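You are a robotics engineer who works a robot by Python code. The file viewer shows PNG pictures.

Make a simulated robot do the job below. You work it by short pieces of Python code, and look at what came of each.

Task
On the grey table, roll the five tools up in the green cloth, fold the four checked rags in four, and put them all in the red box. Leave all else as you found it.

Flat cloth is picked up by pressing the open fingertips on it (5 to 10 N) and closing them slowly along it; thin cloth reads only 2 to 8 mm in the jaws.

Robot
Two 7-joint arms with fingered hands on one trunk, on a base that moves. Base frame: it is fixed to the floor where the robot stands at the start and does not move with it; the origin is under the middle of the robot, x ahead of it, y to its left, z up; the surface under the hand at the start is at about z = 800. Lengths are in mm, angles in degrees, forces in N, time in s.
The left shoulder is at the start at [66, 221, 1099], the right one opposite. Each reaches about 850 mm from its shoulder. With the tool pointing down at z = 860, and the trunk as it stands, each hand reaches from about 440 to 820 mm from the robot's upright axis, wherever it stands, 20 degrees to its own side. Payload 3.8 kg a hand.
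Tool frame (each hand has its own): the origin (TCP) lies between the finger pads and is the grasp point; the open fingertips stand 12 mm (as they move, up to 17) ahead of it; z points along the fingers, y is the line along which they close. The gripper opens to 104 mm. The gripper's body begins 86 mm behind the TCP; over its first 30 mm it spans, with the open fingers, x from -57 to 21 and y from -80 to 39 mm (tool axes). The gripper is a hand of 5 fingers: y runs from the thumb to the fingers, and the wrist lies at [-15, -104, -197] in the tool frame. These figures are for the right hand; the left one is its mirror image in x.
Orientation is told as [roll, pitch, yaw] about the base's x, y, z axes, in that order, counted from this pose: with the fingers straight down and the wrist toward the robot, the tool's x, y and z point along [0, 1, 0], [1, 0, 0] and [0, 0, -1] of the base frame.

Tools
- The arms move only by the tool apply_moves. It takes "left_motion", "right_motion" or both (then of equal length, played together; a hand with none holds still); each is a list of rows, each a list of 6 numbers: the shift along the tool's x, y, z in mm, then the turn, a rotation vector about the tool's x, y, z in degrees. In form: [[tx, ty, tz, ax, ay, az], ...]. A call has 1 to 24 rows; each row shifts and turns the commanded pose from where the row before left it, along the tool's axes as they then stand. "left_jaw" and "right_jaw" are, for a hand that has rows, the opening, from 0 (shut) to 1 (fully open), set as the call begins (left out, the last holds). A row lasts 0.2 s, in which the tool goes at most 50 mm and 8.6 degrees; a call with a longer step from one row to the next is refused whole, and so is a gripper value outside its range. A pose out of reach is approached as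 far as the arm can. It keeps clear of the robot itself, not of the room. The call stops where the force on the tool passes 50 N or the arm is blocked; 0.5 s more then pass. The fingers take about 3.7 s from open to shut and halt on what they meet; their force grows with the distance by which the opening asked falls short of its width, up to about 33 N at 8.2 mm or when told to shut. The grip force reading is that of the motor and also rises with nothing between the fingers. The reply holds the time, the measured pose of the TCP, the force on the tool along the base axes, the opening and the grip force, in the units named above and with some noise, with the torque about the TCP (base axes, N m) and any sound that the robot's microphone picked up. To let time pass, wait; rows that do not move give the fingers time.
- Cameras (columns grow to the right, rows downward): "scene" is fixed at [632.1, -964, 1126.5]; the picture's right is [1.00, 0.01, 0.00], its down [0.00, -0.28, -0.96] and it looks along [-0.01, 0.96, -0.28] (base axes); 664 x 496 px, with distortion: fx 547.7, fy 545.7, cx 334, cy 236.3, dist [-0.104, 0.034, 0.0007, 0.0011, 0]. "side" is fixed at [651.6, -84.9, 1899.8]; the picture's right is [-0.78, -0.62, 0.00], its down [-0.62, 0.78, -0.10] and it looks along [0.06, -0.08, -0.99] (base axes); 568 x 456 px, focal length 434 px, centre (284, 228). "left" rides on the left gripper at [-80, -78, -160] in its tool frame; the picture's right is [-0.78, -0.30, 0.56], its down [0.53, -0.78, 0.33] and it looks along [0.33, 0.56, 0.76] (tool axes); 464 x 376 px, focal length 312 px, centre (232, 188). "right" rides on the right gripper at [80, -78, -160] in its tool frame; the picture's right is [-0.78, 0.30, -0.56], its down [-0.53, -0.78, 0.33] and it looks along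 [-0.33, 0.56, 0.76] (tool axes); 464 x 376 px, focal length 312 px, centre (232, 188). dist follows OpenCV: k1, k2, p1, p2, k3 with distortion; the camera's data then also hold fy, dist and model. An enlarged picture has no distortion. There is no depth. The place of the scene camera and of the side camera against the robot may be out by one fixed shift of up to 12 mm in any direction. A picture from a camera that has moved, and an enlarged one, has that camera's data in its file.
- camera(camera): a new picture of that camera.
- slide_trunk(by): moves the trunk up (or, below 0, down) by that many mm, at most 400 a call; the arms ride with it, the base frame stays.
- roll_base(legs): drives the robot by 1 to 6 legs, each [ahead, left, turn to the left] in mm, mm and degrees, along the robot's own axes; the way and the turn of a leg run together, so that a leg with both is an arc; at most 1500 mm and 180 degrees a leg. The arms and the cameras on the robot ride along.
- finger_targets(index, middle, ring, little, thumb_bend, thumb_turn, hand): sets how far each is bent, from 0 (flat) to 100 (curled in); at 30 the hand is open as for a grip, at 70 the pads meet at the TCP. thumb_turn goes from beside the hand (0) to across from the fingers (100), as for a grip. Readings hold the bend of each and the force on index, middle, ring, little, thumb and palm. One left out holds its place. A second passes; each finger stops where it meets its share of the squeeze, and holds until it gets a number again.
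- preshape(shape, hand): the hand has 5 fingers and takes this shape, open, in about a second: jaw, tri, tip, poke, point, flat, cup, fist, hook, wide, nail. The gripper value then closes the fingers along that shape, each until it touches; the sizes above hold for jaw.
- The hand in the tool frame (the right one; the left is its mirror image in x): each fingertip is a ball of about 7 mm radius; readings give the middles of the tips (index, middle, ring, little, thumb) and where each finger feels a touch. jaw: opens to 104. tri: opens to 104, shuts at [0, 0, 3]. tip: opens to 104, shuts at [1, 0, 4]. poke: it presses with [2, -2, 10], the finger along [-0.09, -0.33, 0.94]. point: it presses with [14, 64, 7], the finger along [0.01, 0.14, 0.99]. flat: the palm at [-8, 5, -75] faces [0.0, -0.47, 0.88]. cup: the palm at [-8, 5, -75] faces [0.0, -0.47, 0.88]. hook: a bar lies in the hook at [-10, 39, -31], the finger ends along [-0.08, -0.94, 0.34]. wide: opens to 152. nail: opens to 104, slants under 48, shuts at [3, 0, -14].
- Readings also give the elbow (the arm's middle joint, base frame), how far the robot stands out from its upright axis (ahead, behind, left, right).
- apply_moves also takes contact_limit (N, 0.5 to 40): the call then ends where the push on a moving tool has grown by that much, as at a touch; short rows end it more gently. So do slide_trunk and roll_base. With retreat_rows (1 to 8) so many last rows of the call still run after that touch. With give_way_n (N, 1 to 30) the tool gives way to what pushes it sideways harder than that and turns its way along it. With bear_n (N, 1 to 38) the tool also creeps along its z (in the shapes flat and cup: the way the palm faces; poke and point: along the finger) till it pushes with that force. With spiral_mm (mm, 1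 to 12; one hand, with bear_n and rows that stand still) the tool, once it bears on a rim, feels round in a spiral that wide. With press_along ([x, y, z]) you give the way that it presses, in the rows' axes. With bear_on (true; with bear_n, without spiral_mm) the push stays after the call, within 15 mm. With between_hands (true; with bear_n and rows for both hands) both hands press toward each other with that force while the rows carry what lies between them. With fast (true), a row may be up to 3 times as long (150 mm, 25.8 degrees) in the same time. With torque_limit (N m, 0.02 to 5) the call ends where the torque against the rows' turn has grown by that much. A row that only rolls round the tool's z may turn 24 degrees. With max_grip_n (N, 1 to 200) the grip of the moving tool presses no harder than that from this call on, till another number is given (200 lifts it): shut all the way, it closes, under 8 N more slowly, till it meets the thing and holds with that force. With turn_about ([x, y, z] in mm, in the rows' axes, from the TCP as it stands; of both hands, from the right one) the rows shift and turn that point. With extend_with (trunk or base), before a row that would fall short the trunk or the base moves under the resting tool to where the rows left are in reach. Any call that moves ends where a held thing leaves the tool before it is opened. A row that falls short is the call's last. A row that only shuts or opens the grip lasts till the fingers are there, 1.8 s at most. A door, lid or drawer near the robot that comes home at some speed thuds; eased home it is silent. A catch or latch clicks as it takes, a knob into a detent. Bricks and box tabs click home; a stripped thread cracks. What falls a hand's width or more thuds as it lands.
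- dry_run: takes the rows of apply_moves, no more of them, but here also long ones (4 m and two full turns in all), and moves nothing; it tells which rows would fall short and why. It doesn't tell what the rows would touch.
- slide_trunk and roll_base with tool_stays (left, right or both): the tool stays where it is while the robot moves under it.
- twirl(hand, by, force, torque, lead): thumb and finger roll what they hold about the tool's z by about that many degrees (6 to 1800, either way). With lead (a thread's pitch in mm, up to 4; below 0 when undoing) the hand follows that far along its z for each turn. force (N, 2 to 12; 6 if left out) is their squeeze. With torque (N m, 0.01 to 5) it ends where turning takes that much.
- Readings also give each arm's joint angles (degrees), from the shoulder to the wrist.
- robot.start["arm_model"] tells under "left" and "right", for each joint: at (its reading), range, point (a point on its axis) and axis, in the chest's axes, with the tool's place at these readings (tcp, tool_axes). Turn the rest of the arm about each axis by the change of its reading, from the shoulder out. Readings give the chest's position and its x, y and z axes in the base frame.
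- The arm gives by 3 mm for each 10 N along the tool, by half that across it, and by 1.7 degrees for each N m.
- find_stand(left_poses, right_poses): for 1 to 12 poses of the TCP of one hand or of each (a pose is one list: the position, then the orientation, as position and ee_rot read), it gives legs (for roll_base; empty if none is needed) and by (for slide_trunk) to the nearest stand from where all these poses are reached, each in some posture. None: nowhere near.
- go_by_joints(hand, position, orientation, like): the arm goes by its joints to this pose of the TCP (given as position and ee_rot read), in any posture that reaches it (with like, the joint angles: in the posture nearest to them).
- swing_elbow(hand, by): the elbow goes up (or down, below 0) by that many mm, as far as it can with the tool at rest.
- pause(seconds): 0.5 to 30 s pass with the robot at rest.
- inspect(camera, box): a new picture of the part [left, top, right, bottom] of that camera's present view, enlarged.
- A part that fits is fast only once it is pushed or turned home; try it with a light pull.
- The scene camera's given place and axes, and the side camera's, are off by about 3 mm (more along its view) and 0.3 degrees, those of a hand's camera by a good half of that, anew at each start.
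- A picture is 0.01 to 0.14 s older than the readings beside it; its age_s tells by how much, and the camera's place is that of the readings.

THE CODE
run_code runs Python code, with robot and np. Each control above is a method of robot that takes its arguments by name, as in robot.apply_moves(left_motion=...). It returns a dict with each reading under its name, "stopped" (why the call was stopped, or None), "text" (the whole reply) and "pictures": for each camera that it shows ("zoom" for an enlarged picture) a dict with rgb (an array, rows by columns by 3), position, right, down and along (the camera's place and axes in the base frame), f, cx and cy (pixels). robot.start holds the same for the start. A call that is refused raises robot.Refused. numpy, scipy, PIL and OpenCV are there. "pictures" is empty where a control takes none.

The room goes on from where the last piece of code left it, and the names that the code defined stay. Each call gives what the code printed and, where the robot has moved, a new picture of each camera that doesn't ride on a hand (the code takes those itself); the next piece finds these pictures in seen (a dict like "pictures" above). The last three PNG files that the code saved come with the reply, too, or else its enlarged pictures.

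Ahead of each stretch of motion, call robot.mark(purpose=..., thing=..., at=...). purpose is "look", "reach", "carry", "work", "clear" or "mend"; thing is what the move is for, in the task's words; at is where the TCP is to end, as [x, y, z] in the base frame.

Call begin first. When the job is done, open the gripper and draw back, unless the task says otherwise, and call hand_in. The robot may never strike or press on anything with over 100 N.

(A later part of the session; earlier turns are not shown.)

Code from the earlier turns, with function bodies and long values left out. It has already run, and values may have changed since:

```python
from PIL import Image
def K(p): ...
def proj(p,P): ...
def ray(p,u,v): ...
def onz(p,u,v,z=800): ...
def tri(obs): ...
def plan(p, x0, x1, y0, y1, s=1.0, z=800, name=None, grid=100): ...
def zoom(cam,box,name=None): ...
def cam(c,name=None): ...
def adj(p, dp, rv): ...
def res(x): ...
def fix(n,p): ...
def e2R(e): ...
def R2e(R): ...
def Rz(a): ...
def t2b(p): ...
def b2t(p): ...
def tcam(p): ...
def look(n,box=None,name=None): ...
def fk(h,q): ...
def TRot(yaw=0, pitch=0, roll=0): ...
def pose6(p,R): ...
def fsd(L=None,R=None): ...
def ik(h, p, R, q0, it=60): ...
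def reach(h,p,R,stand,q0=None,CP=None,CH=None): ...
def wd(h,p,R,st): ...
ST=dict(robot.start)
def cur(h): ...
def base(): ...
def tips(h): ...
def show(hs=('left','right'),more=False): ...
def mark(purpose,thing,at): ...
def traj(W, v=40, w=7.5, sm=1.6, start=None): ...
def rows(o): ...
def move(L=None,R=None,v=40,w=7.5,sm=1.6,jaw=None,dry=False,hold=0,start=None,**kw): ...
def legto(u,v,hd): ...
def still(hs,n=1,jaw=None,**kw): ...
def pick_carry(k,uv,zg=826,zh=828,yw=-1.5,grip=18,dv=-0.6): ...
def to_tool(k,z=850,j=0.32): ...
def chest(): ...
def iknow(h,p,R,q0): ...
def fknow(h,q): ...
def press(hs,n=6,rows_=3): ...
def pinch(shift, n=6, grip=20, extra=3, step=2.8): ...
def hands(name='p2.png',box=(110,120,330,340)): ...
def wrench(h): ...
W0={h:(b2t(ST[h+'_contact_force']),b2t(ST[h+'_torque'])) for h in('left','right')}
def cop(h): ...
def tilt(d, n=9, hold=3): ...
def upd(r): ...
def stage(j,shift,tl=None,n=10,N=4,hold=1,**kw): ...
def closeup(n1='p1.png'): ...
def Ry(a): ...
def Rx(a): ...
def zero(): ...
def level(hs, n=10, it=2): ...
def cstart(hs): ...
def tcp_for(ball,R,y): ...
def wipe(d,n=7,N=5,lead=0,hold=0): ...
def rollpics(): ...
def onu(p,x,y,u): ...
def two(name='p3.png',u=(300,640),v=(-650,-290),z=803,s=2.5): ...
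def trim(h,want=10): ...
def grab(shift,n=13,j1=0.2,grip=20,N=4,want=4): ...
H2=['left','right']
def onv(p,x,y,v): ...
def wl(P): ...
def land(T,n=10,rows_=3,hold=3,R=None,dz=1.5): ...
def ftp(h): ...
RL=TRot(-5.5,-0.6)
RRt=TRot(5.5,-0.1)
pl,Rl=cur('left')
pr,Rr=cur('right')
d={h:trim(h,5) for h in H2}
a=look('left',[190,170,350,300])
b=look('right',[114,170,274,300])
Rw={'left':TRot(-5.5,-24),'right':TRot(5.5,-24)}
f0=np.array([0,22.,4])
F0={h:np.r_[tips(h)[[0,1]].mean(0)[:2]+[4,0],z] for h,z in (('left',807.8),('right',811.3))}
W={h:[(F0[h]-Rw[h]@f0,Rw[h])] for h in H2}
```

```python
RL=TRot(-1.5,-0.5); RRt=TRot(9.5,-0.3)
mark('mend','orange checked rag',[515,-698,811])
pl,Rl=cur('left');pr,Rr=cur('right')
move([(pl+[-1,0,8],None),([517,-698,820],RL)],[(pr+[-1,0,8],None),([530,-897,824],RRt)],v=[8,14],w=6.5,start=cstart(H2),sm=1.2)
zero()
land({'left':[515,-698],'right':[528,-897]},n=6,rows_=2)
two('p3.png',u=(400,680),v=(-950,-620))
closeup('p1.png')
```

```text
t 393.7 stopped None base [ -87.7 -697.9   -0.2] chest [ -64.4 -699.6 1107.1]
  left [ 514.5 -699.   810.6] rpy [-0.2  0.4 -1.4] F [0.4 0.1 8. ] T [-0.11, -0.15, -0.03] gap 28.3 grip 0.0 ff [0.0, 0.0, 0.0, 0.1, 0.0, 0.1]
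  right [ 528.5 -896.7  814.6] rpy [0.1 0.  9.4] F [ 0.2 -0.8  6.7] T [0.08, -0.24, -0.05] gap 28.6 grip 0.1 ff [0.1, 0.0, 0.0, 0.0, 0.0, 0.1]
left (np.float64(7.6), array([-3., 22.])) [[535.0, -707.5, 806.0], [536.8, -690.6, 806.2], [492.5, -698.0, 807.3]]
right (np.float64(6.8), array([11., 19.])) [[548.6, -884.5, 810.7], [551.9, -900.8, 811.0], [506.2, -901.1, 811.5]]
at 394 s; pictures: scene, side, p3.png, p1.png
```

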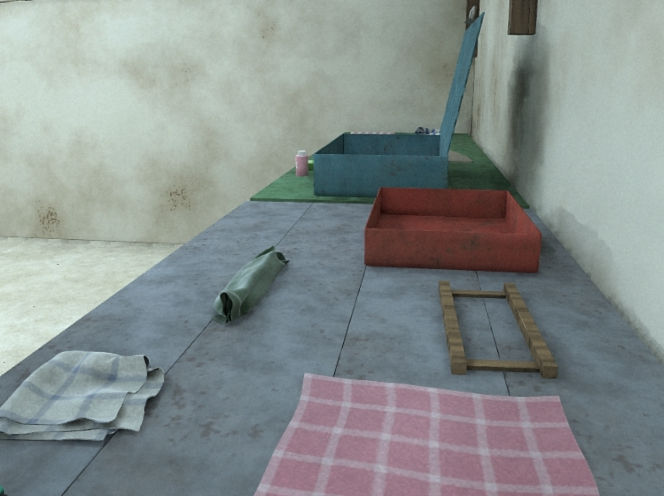

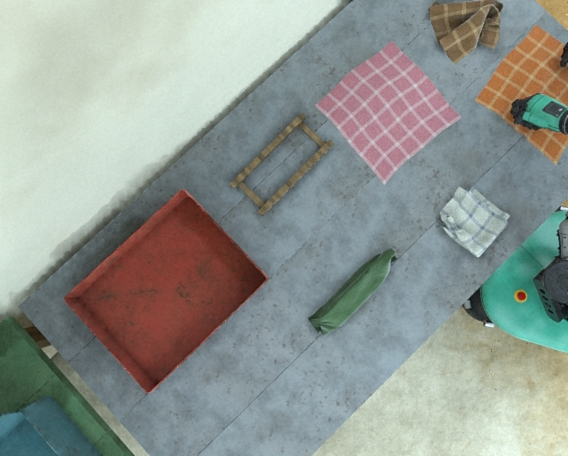

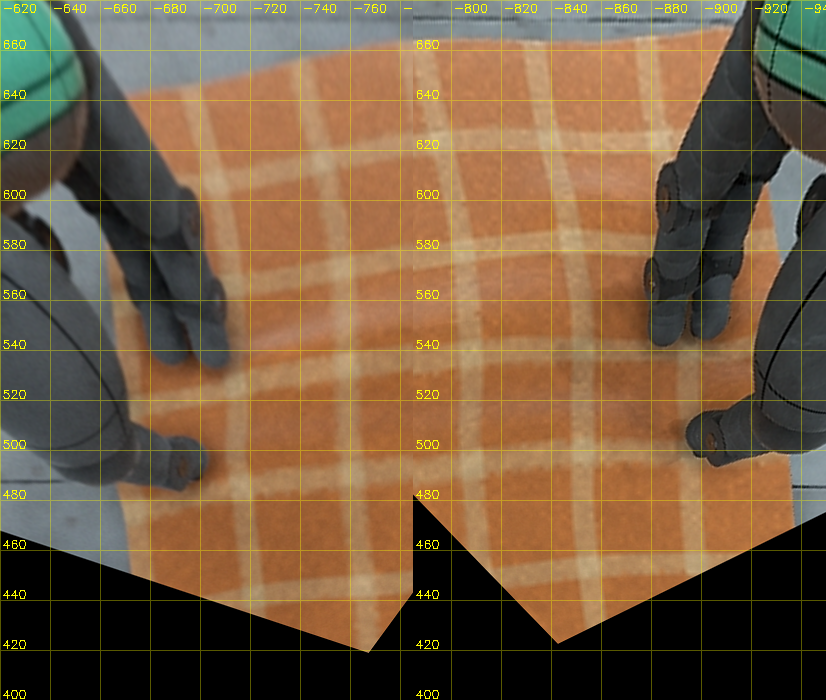

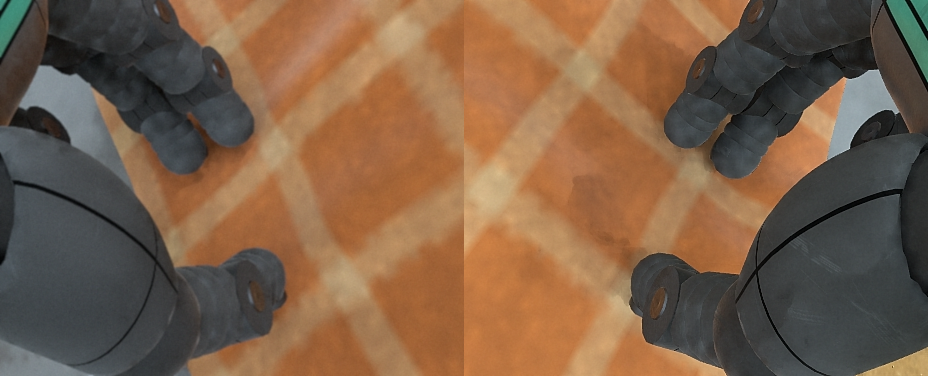

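```python
mark('work','orange checked rag',[507,-698,811])
stage(0.16,{h:[-6,0,0] for h in H2},{'left':0.9,'right':0.7},n=8,N=3,hold=0)
a=look('left',[190,170,350,300]);b=look('right',[114,170,274,300])
stage(0,{h:[-2,0,0] for h in H2},n=7,N=2,hold=2,max_grip_n=20)
c=look('left',[190,170,350,300]);d=look('right',[114,170,274,300])
Image.fromarray(np.vstack([np.hstack([a['rgb'],b['rgb']]),np.hstack([c['rgb'],d['rgb']])])).save('h.png')
two('p3.png',u=(400,680),v=(-950,-620))
```

```text
t 394.8 stopped None base [ -87.7 -697.9   -0.2] chest [ -64.  -699.5 1107.1]
  left [ 509.1 -697.8  809.1] rpy [ 0.2 -0.5 -1.4] F [1.  0.7 5. ] T [-0.11, -0.04, -0.02] gap 11.7 grip 3.9 ff [0.0, 0.0, 0.0, 0.0, 0.0, 0.1]
  right [ 522.1 -896.3  812.6] rpy [ 0.2 -0.4  9.4] F [ 1.1 -0.6  6.1] T [0.14, -0.14, 0.01] gap 13.9 grip 6.2 ff [0.0, 0.1, 0.0, 0.0, 0.1, 0.1]
left (np.float64(4.6), array([-5., 12.])) None [[-7.9, 8.9, 3.3], [9.4, 10.1, 1.9], [-1.0, -5.2, -0.1]]
right (np.float64(6.2), array([26.,  7.])) None [[8.0, 11.1, 2.0], [-8.6, 10.3, 1.0], [2.3, -4.8, -0.6]]
t 396.9 stopped None base [ -87.7 -697.9   -0.2] chest [ -64.6 -699.5 1107.2]
  left [ 507.1 -697.8  808.8] rpy [ 0.1 -0.5 -1.5] F [-0.4  0.7  7.8] T [-0.11, -0.03, -0.03] gap 3.9 grip 19.9 ff [0.1, 0.0, 0.0, 0.0, 0.0, 0.0]
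  right [ 520.4 -896.7  814. ] rpy [-0.1 -0.5  9.5] F [-0.1 -0.2  7.7] T [0.09, -0.22, -0.04] gap 2.5 grip 20.1 ff [0.1, 0.0, 0.0, 0.0, 0.1, 0.1]
left (np.float64(7.4), array([-3.,  6.])) None [[-7.5, 4.5, 1.8], [9.8, 1.7, 0.6], [-0.8, 2.9, -2.4]]
right (np.float64(7.8), array([12., 14.])) None [[9.1, 8.3, 3.8], [-8.1, 5.8, 3.0], [0.7, -6.2, 1.7]]
at 397 s; pictures: scene, side, h.png, p3.png
```

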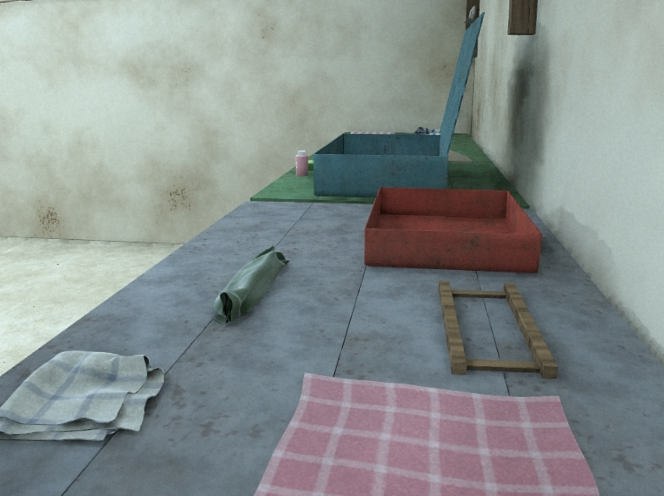

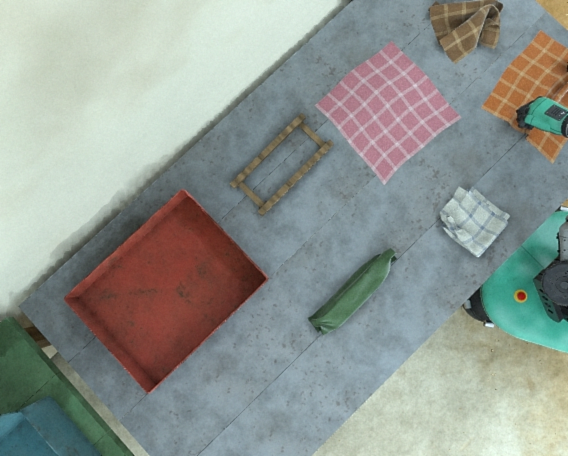

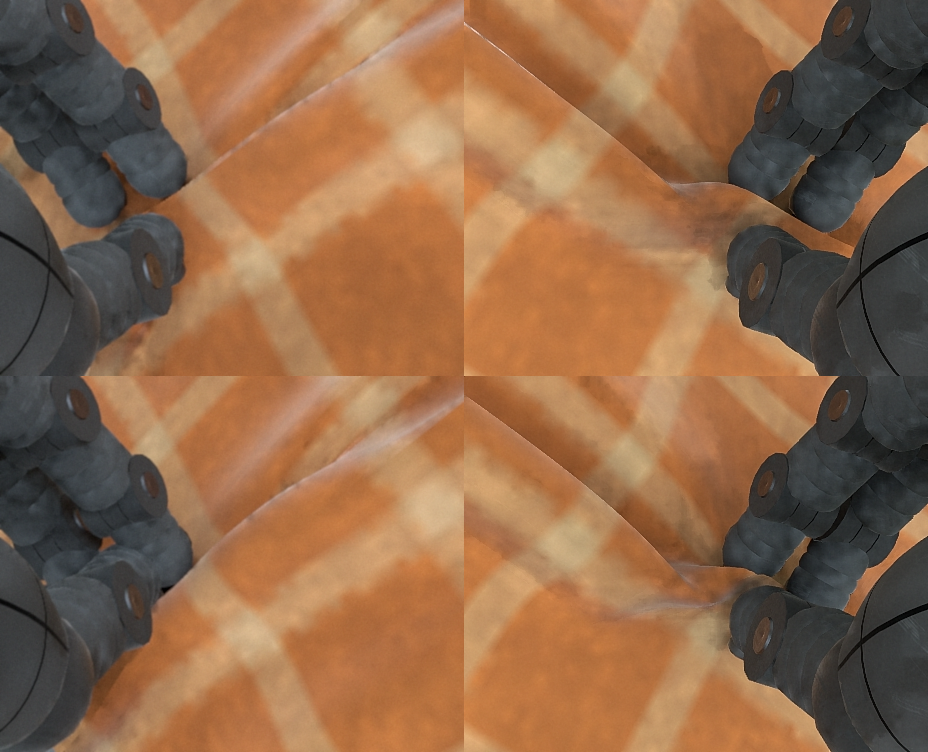

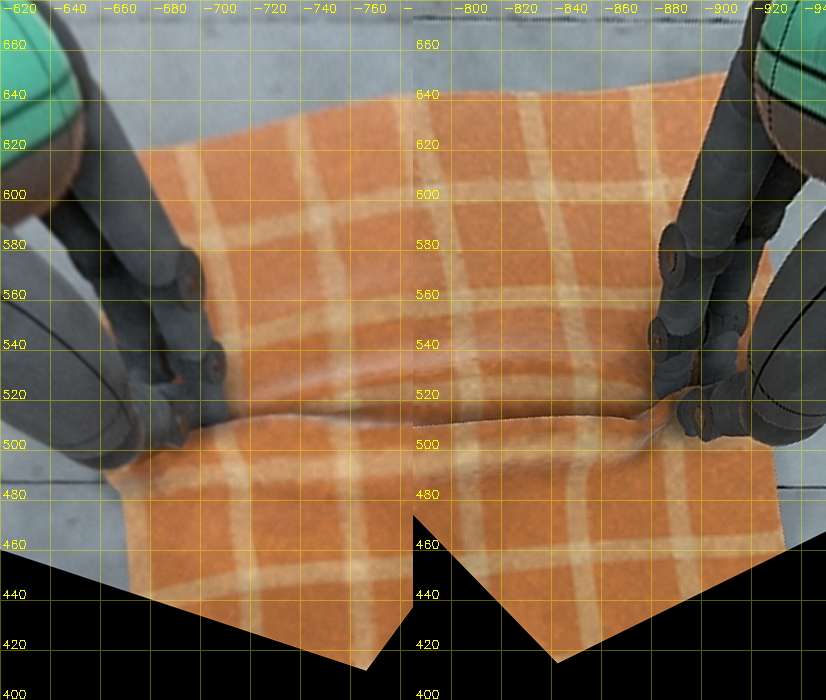

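```python
pl,Rl=cur('left');pr,Rr=cur('right')
move([(pl+[-1,0,32],None)],[(pr+[-1,0,32],None)],v=10,start=cstart(H2))
show()
c=look('left',[170,140,370,320]);d=look('right',[94,140,294,320])
Image.fromarray(np.hstack([c['rgb'],d['rgb']])).save('h.png')
two('p3.png',u=(400,680),v=(-950,-620))
p=look('side',[480,40,568,190],'a.png')
```

```text
STOPPED: stopped in row 5 (left hand): the held thing left the tool; the commanded pose is now the measured one
t 398.2 stopped stopped in row 5 (left hand): the held thing left the tool; the commanded pose is now the measured one base [ -87.7 -698.    -0.2] chest [ -62.7 -699.7 1107. ]
  left [ 506.2 -697.8  832.1] rpy [ 0.2 -0.1 -1.4] F [-0.2  0.4  0. ] T [-0.07, -0.03, -0.02] gap 0.0 grip 8.6 ff [0.1, 0.1, 0.0, 0.0, 0.1, 0.1]
  right [ 519.3 -897.   836.5] rpy [-0.2  0.   9.5] F [-0.9  0.4 -0.7] T [-0.03, -0.15, -0.04] gap 0.7 grip 20.3 ff [0.0, 0.1, 0.1, 0.0, 0.0, 0.1]
at 399 s; pictures: scene, side, h.png, p3.png, a.png
```

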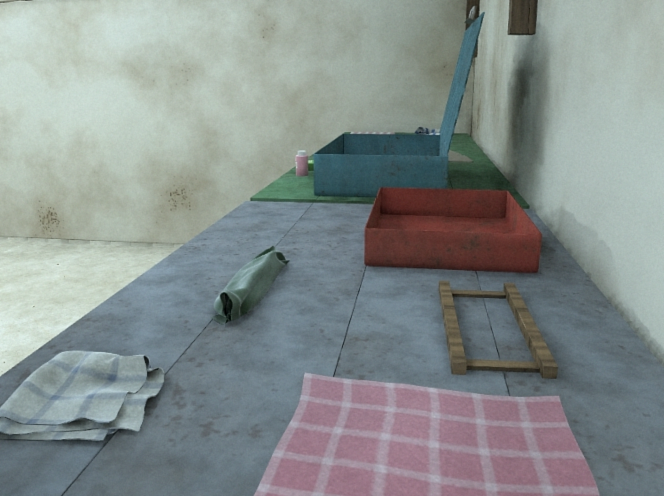

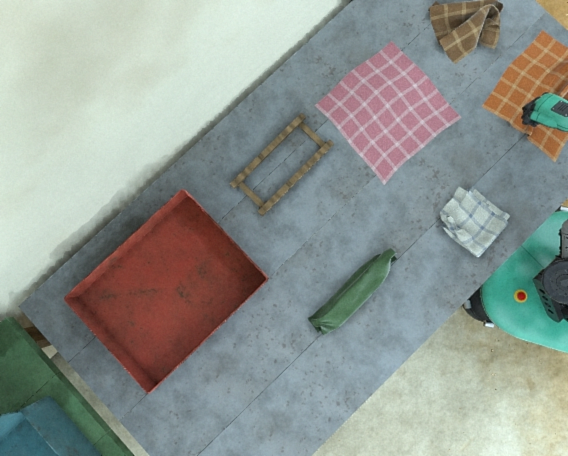

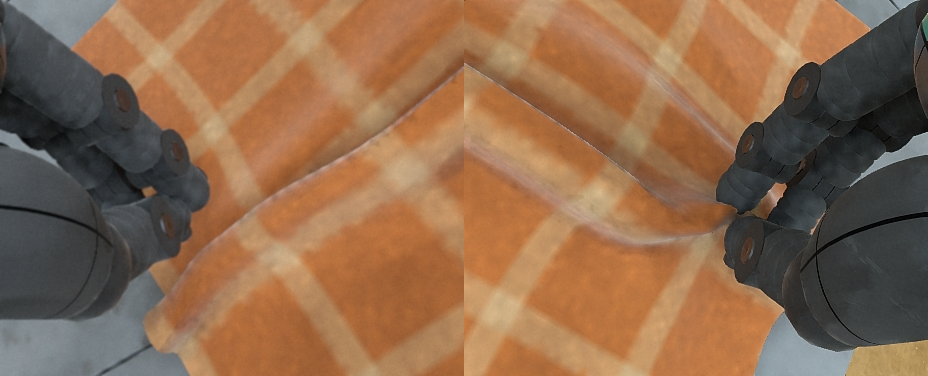

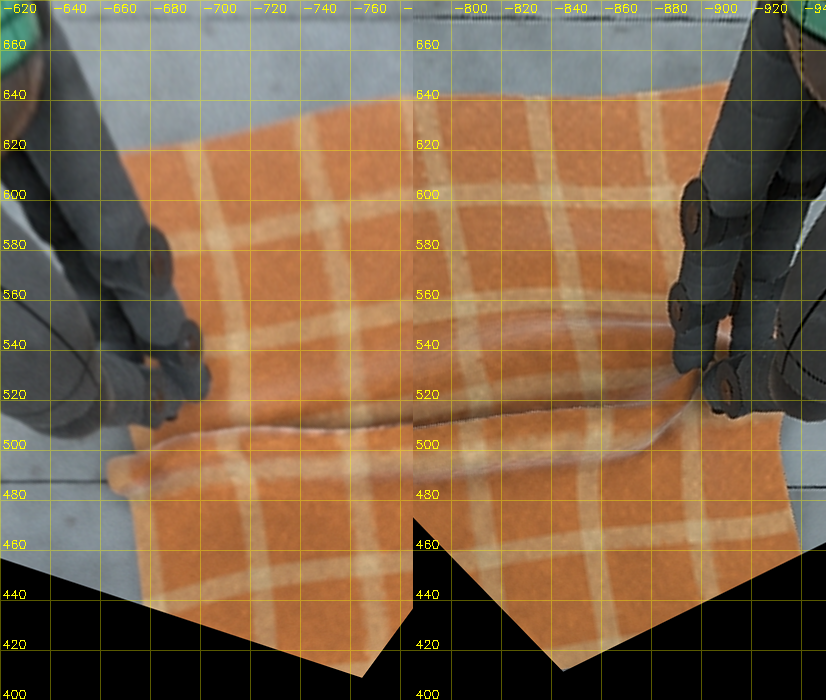

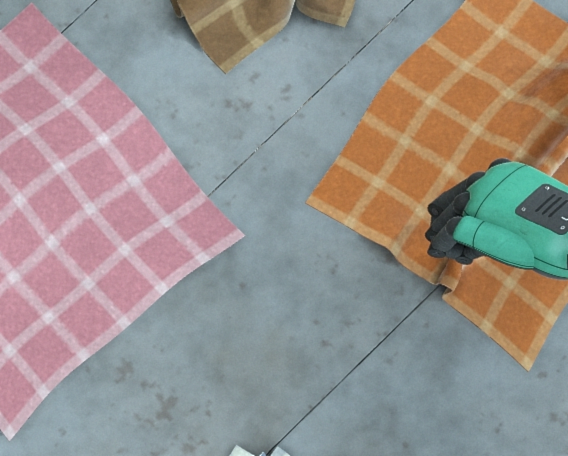

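```python
h='left'
mark('mend','orange checked rag',[503,-700,811])
move([([503,-700,829],TRot(0,-0.2))],v=2,sm=1,jaw=0.29,hold=2)
W0[h]=(b2t(ST[h+'_contact_force']),b2t(ST[h+'_torque']))
land({'left':[503,-700]},n=6,rows_=2)
a=look('left',[190,170,350,300])
stage(0.14,{h:[-10,0,0]},{h:0},n=7,N=3,hold=0)
b=look('left',[190,170,350,300])
Image.fromarray(np.hstack([a['rgb'],b['rgb']])).save('h.png')
two('p3.png',u=(400,680),v=(-950,-620))
```

```text
t 401.6 stopped None base [ -87.7 -698.    -0.2] chest [ -63.6 -699.6 1107. ]
  left [ 503.5 -700.5  810.4] rpy [ 0.1  0.  -0.1] F [-0.1  0.2  6.9] T [-0.08, 0.03, -0.01] gap 29.1 grip 0.1 ff [0.0, 0.1, 0.0, 0.1, 0.0, 0.0]
left (np.float64(6.4), array([0., 2.])) [[526.5, -708.6, 806.4], [525.7, -692.4, 806.6], [480.8, -700.3, 807.2]]
t 402.8 stopped None base [ -87.7 -697.9   -0.2] chest [ -63.3 -699.6 1106.9]
  left [ 493.3 -700.3  808.5] rpy [ 0.1 -0.1 -0.1] F [-0.   0.7  4.1] T [-0.1, -0.01, -0.03] gap 13.1 grip 8.5 ff [0.0, 0.0, 0.0, 0.0, 0.0, 0.1]
left (np.float64(3.6), array([-3., 15.])) None [[-8.4, 8.6, 2.0], [9.2, 9.2, 0.9], [-3.3, -4.9, 0.0]]
at 403 s; pictures: scene, side, h.png, p3.png
```

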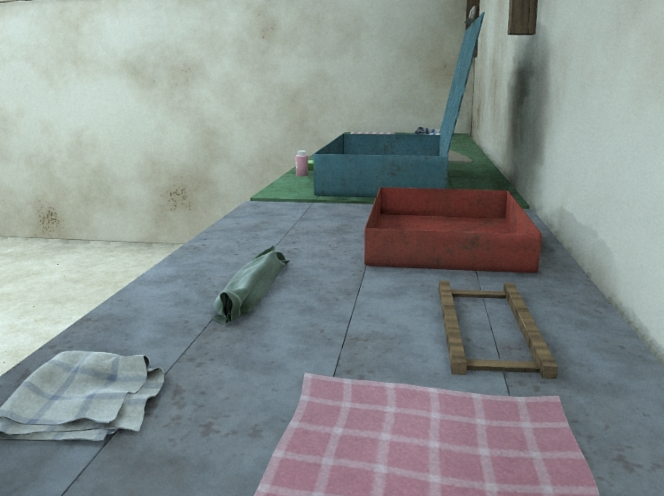

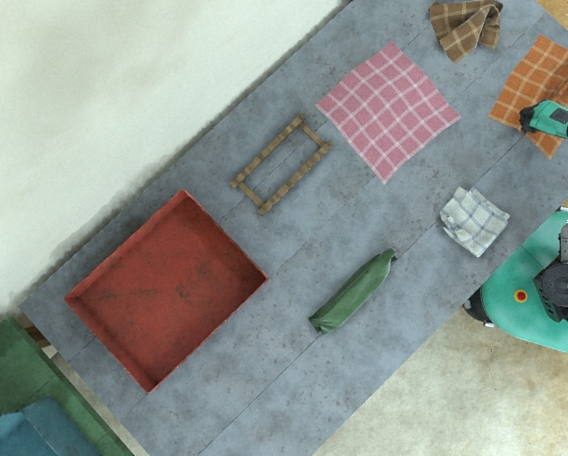

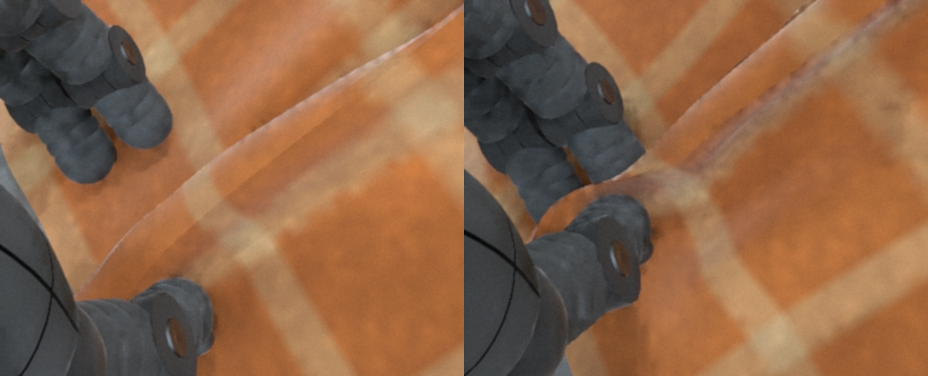

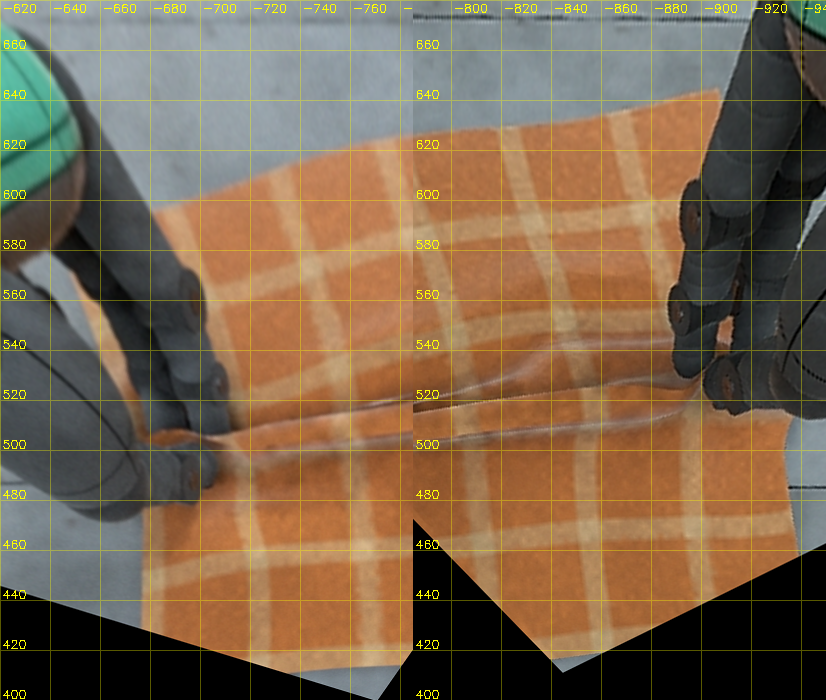

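```python
stage(0,{'left':[-1,0,0]},n=6,N=2,hold=2,max_grip_n=20)
pl,Rl=cur('left');pr,Rr=cur('right')
print(np.linalg.norm((pl-pr)[:2]))
mark('work','orange checked rag',[470,-680,940])
WL=[(pl+[0,0,30],None),([488,-698,875],None)]
WR=[(pr+[-4,0,8],None),([510,-897,879],None)]
move(WL,WR,v=[10,16],start=cstart(['left']))
show()
c=look('left',[120,80,420,340]);d=look('right',[44,80,344,340])
Image.fromarray(np.hstack([c['rgb'],d['rgb']])).save('h.png')
p=look('side',[480,40,568,190],'a.png')
```

```text
t 404.0 stopped None base [ -87.7 -697.9   -0.2] chest [ -63.4 -699.7 1107. ]
  left [ 493.  -700.1  809.5] rpy [ 0.  -0.2 -0.2] F [1.4 0.4 6.7] T [-0.15, -0.04, -0.05] gap 7.7 grip 20.1 ff [0.0, 0.0, 0.1, 0.1, 0.0, 0.0]
left (np.float64(6.2), array([-10.,  13.])) None [[-8.6, 9.1, 3.9], [8.6, 7.5, 2.3], [-3.7, -5.9, 0.7]]
198.81700128510147
t 406.1 stopped None base [ -87.7 -697.9   -0.2] chest [ -62.9 -699.8 1107. ]
  left [ 487.6 -698.1  876.6] rpy [ 0.2  0.1 -0.1] F [-0.4 -0.3  0.3] T [-0.05, -0.03, -0.02] gap 3.9 grip 20.1 ff [0.0, 0.0, 0.1, 0.0, 0.0, 0.0]
  right [ 509.9 -896.7  878.7] rpy [-0.2  0.   9.5] F [-1.1  0.8 -0.7] T [0.01, -0.18, -0.05] gap 0.7 grip 20.3 ff [0.0, 0.1, 0.0, 0.0, 0.0, 0.0]
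at 406 s; pictures: scene, side, h.png, a.png
```

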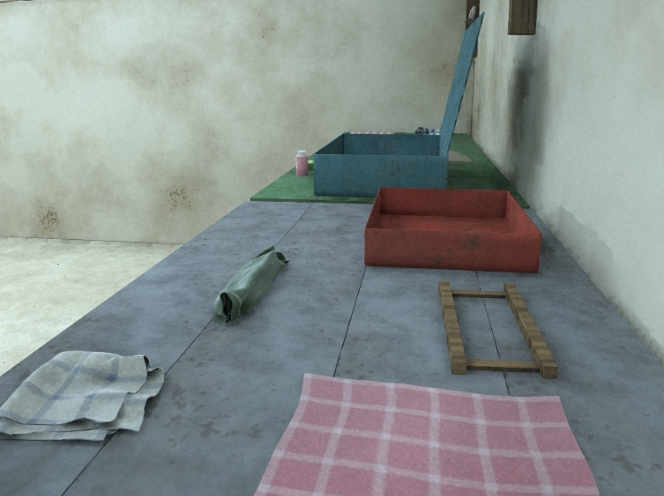

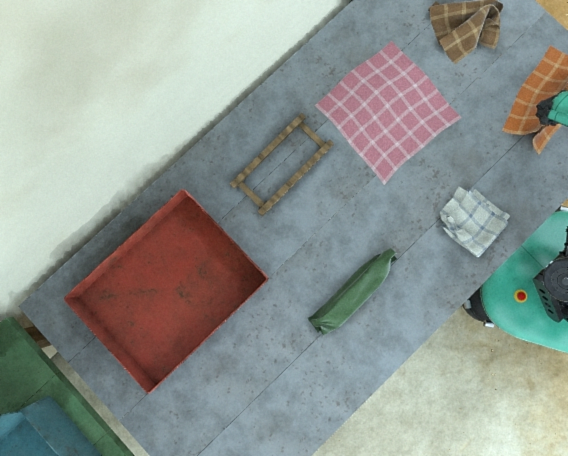

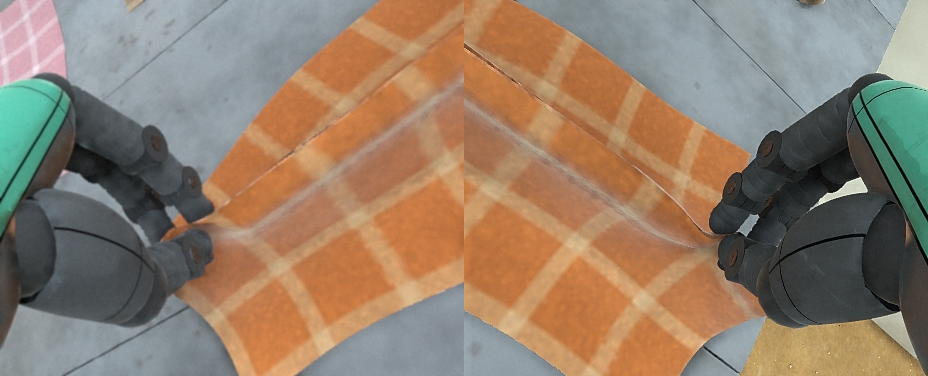

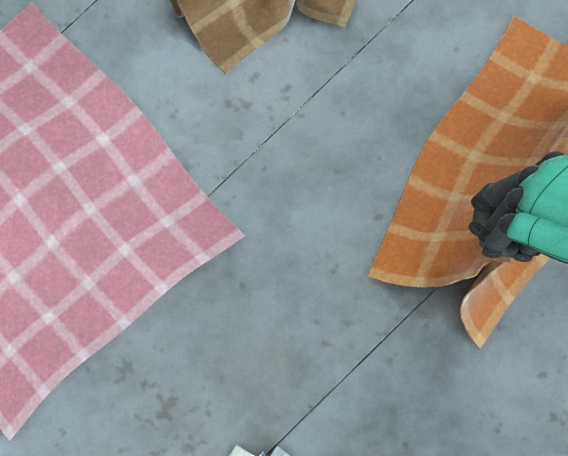

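```python
D=200.2
def wl2(P,vl,D,yl,yr,du=0): return [([u,vl,z],Ry(-pt)@TRot(yl,0)) for u,z,pt in P],[([u+du,vl-D,z+4],Ry(-pt)@TRot(yr,0)) for u,z,pt in P]
WL=[([460,-675,955],TRot(-2,0)),([372,-575,966],TRot(-5,0))]; WR=[([476,-874.5,959],TRot(8,0)),([372,-575-D,970],TRot(5,0))]
a2,b2=wl2([(385,935,-5),(495,848,-22),(538,820,-28)],-575,D,-5,5)
a3,b3=wl2([(566,829,-28)],-575,D,-5,5)
t=move(WL+a2+a3,WR+b2+b3,v=24,dry=True)
if 'every row' in t:
    mark('work','orange checked rag',a2[-1][0])
    move(WL,WR,v=22,sm=2.5,hold=2)
    show()
    Lp=look('left');Rp=look('right')
    Image.fromarray(np.hstack([Lp['rgb'],Rp['rgb']])).save('h.png')
    move(a2,b2,v=[20,22,14],sm=2)
    show()
    two('p3.png',u=(360,600),v=(-840,-510))
    p=look('side',[450,70,568,210]); plan(p,360,620,-840,-500,2.5,z=805,name='w0p.png',grid=20)
```

```text
22 rows: ['every row is in reach']
t 409.2 stopped None base [ -87.7 -697.9   -0.2] chest [ -63.  -699.8 1106.9]
  left [ 372.  -574.9  965.7] rpy [-0.3  0.2 -5.1] F [-0.1 -0.7  0.2] T [-0.04, 0.0, -0.03] gap 3.9 grip 20.4 ff [0.0, 0.0, 0.0, 0.0, 0.1, 0.0]
  right [ 372.7 -775.2  970. ] rpy [-0.3 -0.1  5.1] F [-0.4  1.1 -0.5] T [0.03, -0.07, -0.01] gap 0.7 grip 20.1 ff [0.1, 0.1, 0.0, 0.1, 0.1, 0.1]
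t 413.1 stopped None base [ -87.7 -698.    -0.2] chest [ -62.7 -699.5 1106.4]
  left [ 538.5 -574.2  820.3] rpy [-2.6 27.9 -5.6] F [ 0.2 -0.7  0. ] T [-0.08, 0.03, -0.01] gap 3.8 grip 20.0 ff [0.1, 0.0, 0.0, 0.0, 0.0, 0.0]
  right [ 537.2 -774.1  823.2] rpy [ 3.1 28.   5.8] F [-0.6  1.  -0.7] T [0.02, -0.08, -0.02] gap 0.5 grip 19.9 ff [0.1, 0.0, 0.0, 0.0, 0.1, 0.0]
at 413 s; pictures: scene, side, h.png, p3.png, w0p.png
```

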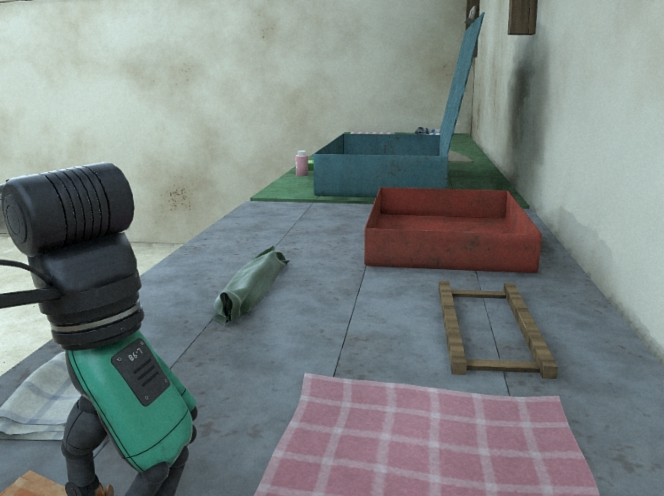

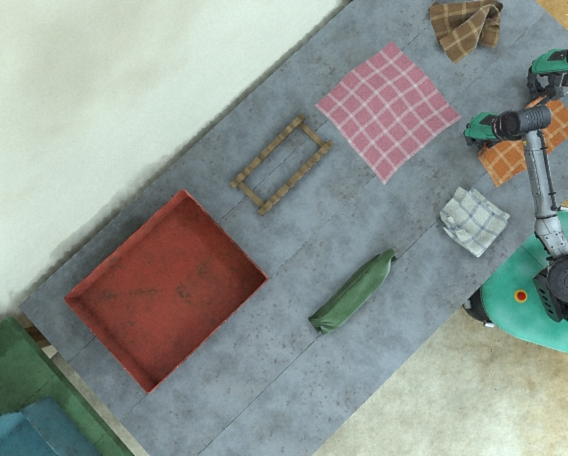

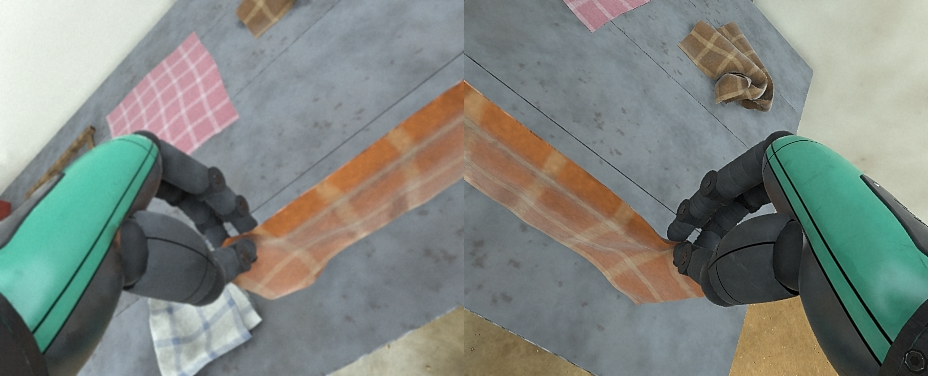

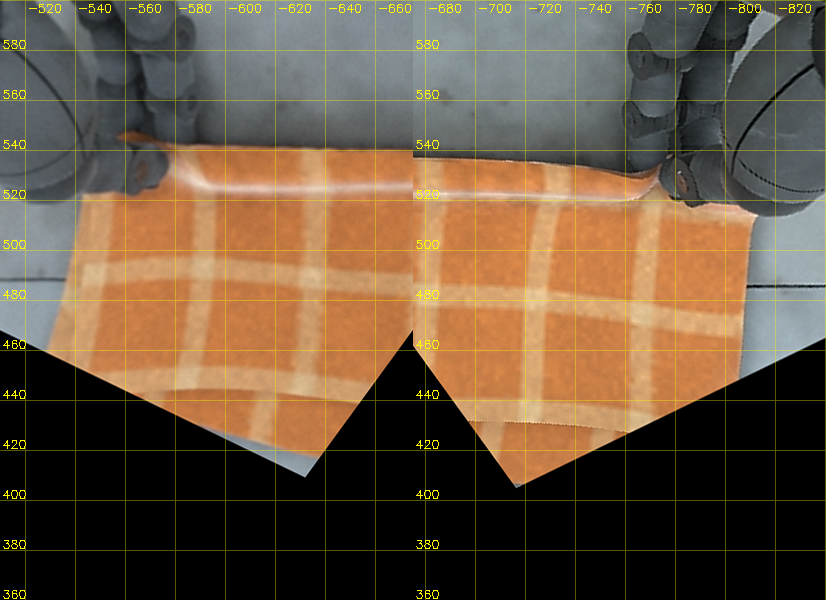

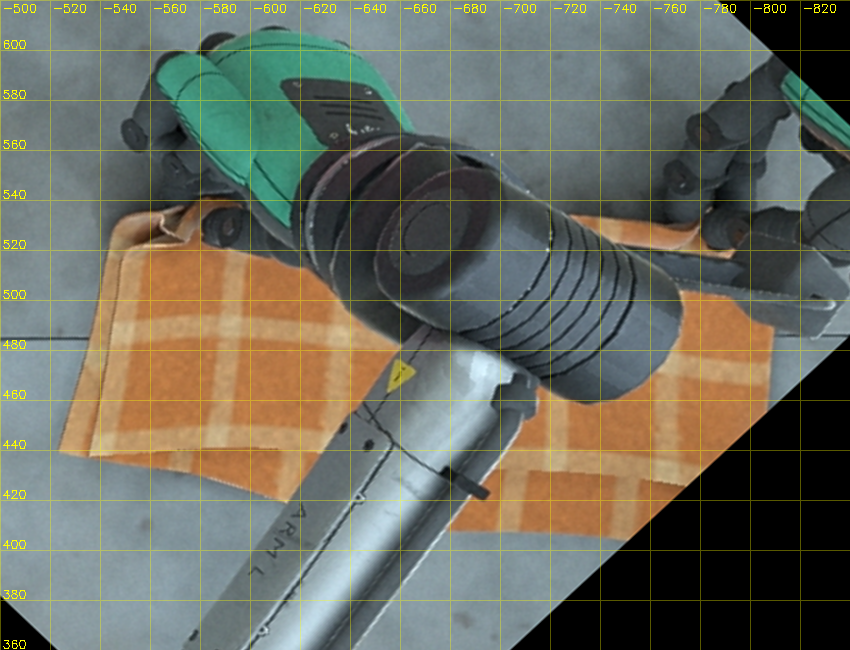

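```python
mark('clear','orange checked rag',[566,-575,829])
pl,Rl=cur('left');pr,Rr=cur('right')
move([(pl+[4,0,4],None),(pl+[30,0,6],None)],[(pr+[4,0,4],None),(pr+[30,0,6],None)],v=[3,9],sm=1,jaw=0.25)
show()
RRt=TRot(86,0)
WR=[(pr+[33,0,45],Ry(20)@TRot(10,0)),([492,-680,872],RRt),([484,-672,846],RRt)]
WL=[(pl+[33,0,45],Ry(20)@TRot(-6,0)),([470,-445,905],TRot(-6,0)),([465,-440,905],TRot(-6,0))]
t=move(WL,WR,v=[18,30,14],dry=True)
if 'every row' in t:
    mark('reach','orange checked rag',WR[-1][0])
    move(WL,WR,v=[18,30,14],jaw=0.5)
zero();show()
p=look('side',[450,70,568,210]); plan(p,360,620,-840,-500,2.5,z=805,name='w0p.png',grid=20)
Rp=look('right',None,'h.png'); plan(Rp,360,620,-840,-500,2.5,z=805,name='p3.png',grid=20)
```

```text
t 414.7 stopped None base [ -87.7 -698.    -0.2] chest [ -62.7 -699.4 1106.4]
  left [ 568.5 -573.3  826.1] rpy [-2.6 27.9 -5.5] F [ 0.3  0.5 -0.1] T [-0.09, 0.06, -0.01] gap 26.4 grip 0.1 ff [0.1, 0.1, 0.0, 0.1, 0.0, 0.0]
  right [ 567.7 -774.7  829.9] rpy [ 3.2 28.   5.8] F [-1.2  0.1 -0.9] T [0.0, -0.17, -0.02] gap 27.0 grip 0.1 ff [0.0, 0.1, 0.0, 0.1, 0.0, 0.1]
17 rows: ['every row is in reach']
t 418.8 stopped None base [ -87.7 -697.9   -0.2] chest [ -63.3 -699.4 1107.5]
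  left [ 464.8 -441.1  905.5] rpy [ 0.2  0.1 -5.8] F [-0.2  0.4  0.6] T [-0.04, 0.01, -0.01] gap 50.6 grip 0.1 ff [0.1, 0.0, 0.0, 0.1, 0.0, 0.0]
  right [ 484.7 -672.3  844.7] rpy [-0.2  0.2 85.8] F [-1.   0.5 -0.6] T [-0.02, -0.1, -0.05] gap 50.4 grip 0.1 ff [0.0, 0.1, 0.0, 0.0, 0.0, 0.0]
at 419 s; pictures: scene, side, w0p.png, h.png, p3.png
```

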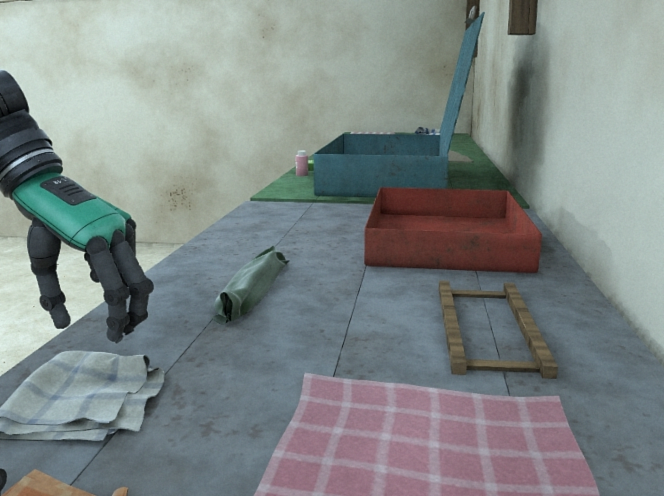

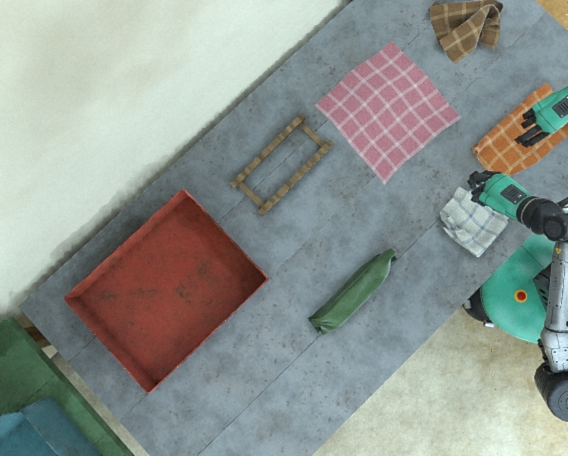

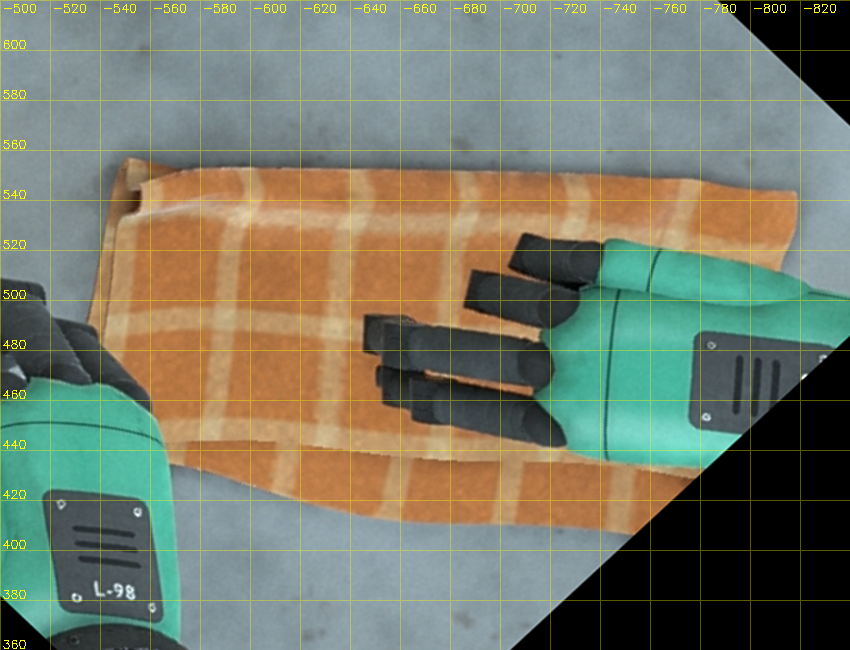

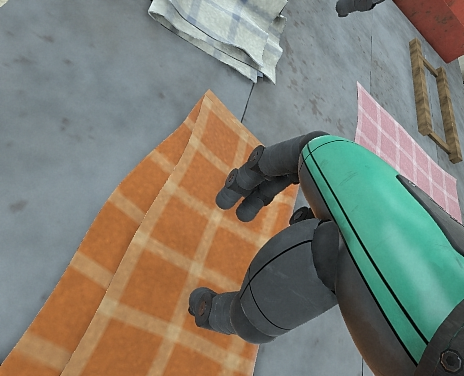

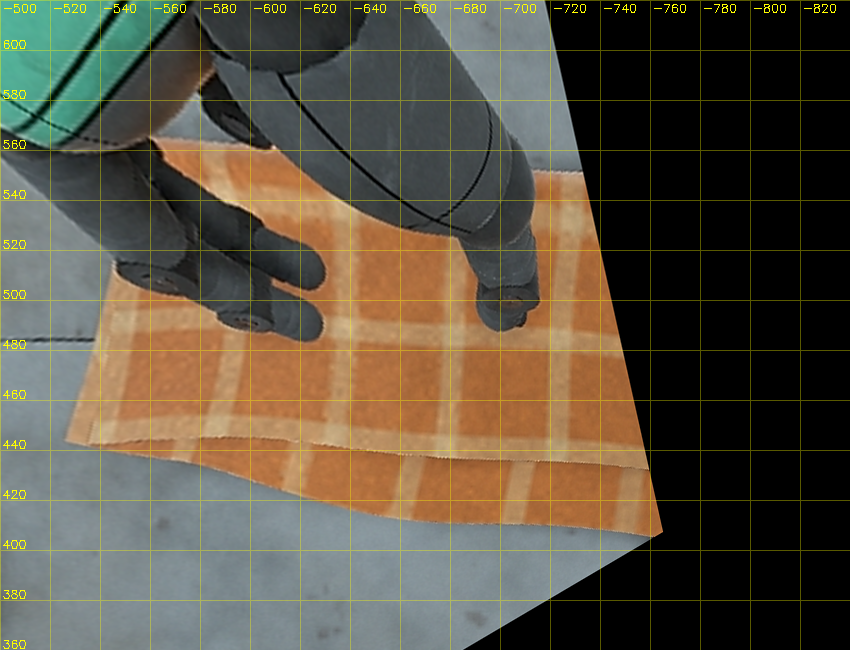

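```python
h='right'
mark('reach','orange checked rag',[487,-667,815])
move(R=[([487,-667,826],TRot(88,0.1))],v=8,sm=1,jaw=0.39)
land({h:[487,-667]},n=8,rows_=2,dz=2)
a=look('right',[84,130,304,330])
mark('work','orange checked rag',[487,-667,865])
d={h:trim(h,4)}
stage(0.2,{h:[0,0,0]},d,n=9,N=3,hold=0)
b=look('right',[84,130,304,330])
Image.fromarray(np.hstack([a['rgb'],b['rgb']])).save('h.png')
p=look('side',[450,70,568,210]); plan(p,360,620,-840,-500,2.5,z=805,name='w0p.png',grid=20)
```

```text
t 421.7 stopped None base [ -87.7 -697.9   -0.2] chest [ -64.4 -699.7 1107.9]
  right [ 486.9 -666.8  815.3] rpy [ 0.  -0.5 88.2] F [-1.8 -0.5  9.6] T [0.16, -0.05, -0.03] gap 40.3 grip 0.1 ff [0.0, 0.0, 0.0, 0.1, 0.0, 0.1]
right (np.float64(10.2), array([ 6., 17.])) [[479.2, -639.3, 811.5], [497.5, -640.4, 811.4], [486.5, -694.9, 811.6]]
  press right 10.2 [ 6. 17.] z 815.3 ff [0.0, 0.0, 0.0, 0.1, 0.0, 0.1] trim 0.23
t 422.8 stopped None base [ -87.7 -697.9   -0.2] chest [ -63.5 -699.4 1107.6]
  right [ 487.2 -666.2  813.4] rpy [ 0.1 -0.4 88.1] F [-1.   0.9  5.2] T [0.1, -0.03, -0.04] gap 19.1 grip 9.9 ff [0.1, 0.1, 0.0, 0.1, 0.0, 0.0]
right (np.float64(5.8), array([14., 20.])) None [[7.3, 11.0, 1.4], [-8.7, 11.4, 1.1], [0.2, -5.6, -2.0]]
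at 424 s; pictures: scene, side, h.png, w0p.png
```

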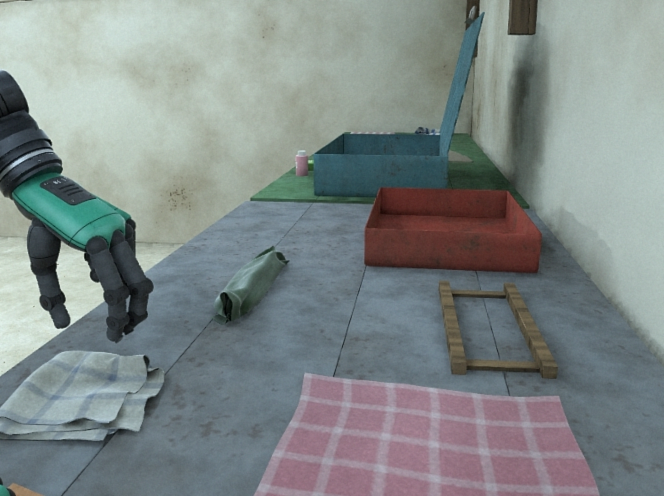

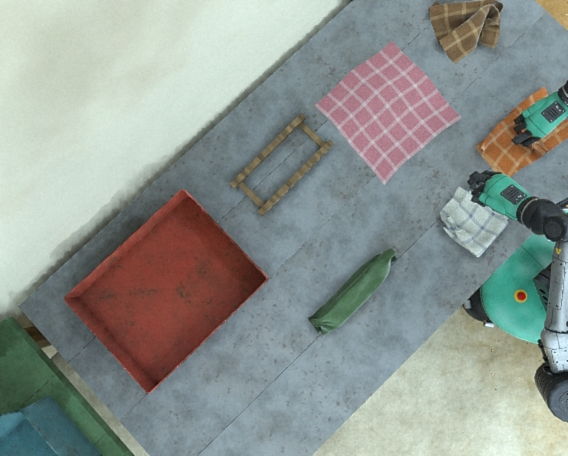

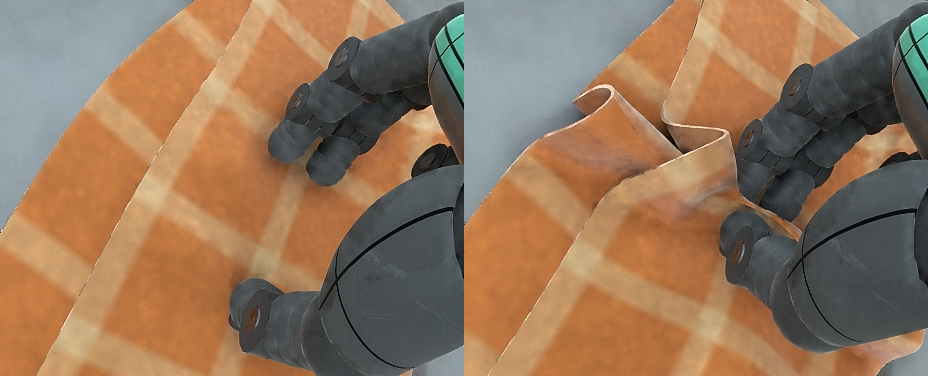

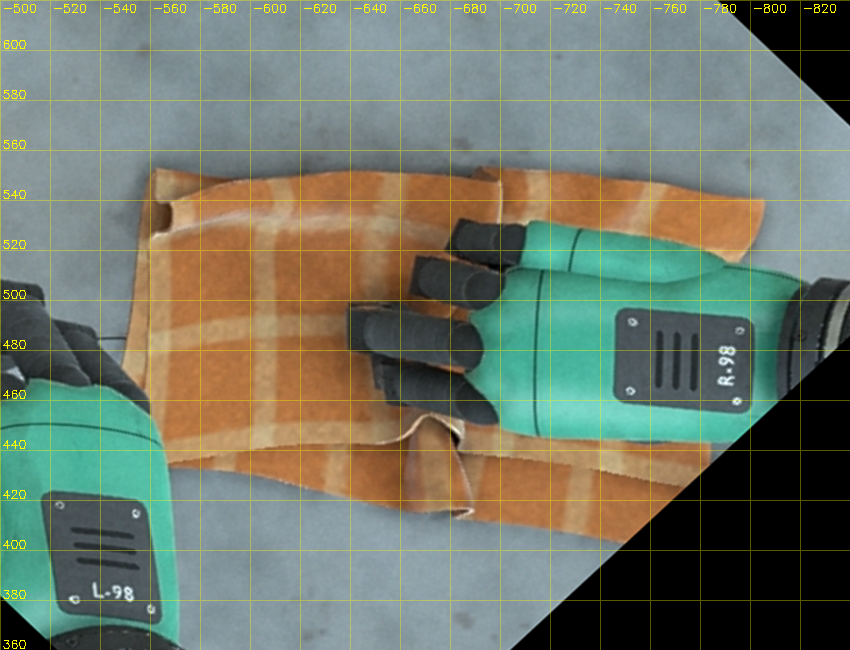

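```python
h='right'
stage(0,{h:[0,0,0]},n=6,N=2,hold=2,max_grip_n=20)
pr,Rr=cur(h)
WR=[(pr+[0,0,45],None),([495,-667,945],TRot(78,0)),([556,-667,962],TRot(0,4))]
t=move(R=WR,dry=True,v=22,w=6.5)
if 'every row' in t and ST['right_finger_gap']>0.5:
    mark('work','orange checked rag',WR[-1][0])
    move(R=WR,v=[14,22,22],w=6.5,sm=2.2,hold=1,start=cstart([h]))
show()
Rp=look('right',[44,80,344,340],'h.png')
p=look('side',[450,50,568,190],'a.png')
Lp=look('left',None,'b.png')
```

```text
t 425.3 stopped None base [ -87.7 -697.9   -0.2] chest [ -63.6 -699.6 1107.7]
  right [ 487.8 -666.7  814.4] rpy [ 0.1 -0.3 88.1] F [-0.2 -0.7  6.9] T [0.03, 0.03, -0.02] gap 6.2 grip 20.1 ff [0.0, 0.0, 0.1, 0.0, 0.1, 0.0]
right (np.float64(7.5), array([18.,  5.])) None [[8.7, 6.9, 2.1], [-8.3, 7.3, 1.7], [2.5, -7.1, 0.3]]
20 rows: ['every row is in reach']
t 430.3 stopped None base [ -87.7 -697.9   -0.2] chest [ -63.  -699.4 1107.5]
  left [ 464.8 -440.6  904.9] rpy [ 0.2  0.1 -5.8] F [-0.2  0.4  0.4] T [-0.04, 0.01, -0.02] gap 50.6 grip 0.1 ff [0.1, 0.1, 0.0, 0.1, 0.0, 0.0]
  right [ 555.9 -666.7  963.4] rpy [-0.  -3.9  0.2] F [-0.7  0.2 -0.7] T [-0.01, -0.13, -0.01] gap 4.9 grip 19.8 ff [0.1, 0.0, 0.0, 0.0, 0.0, 0.1]
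at 431 s; pictures: scene, side, h.png, a.png, b.png
```

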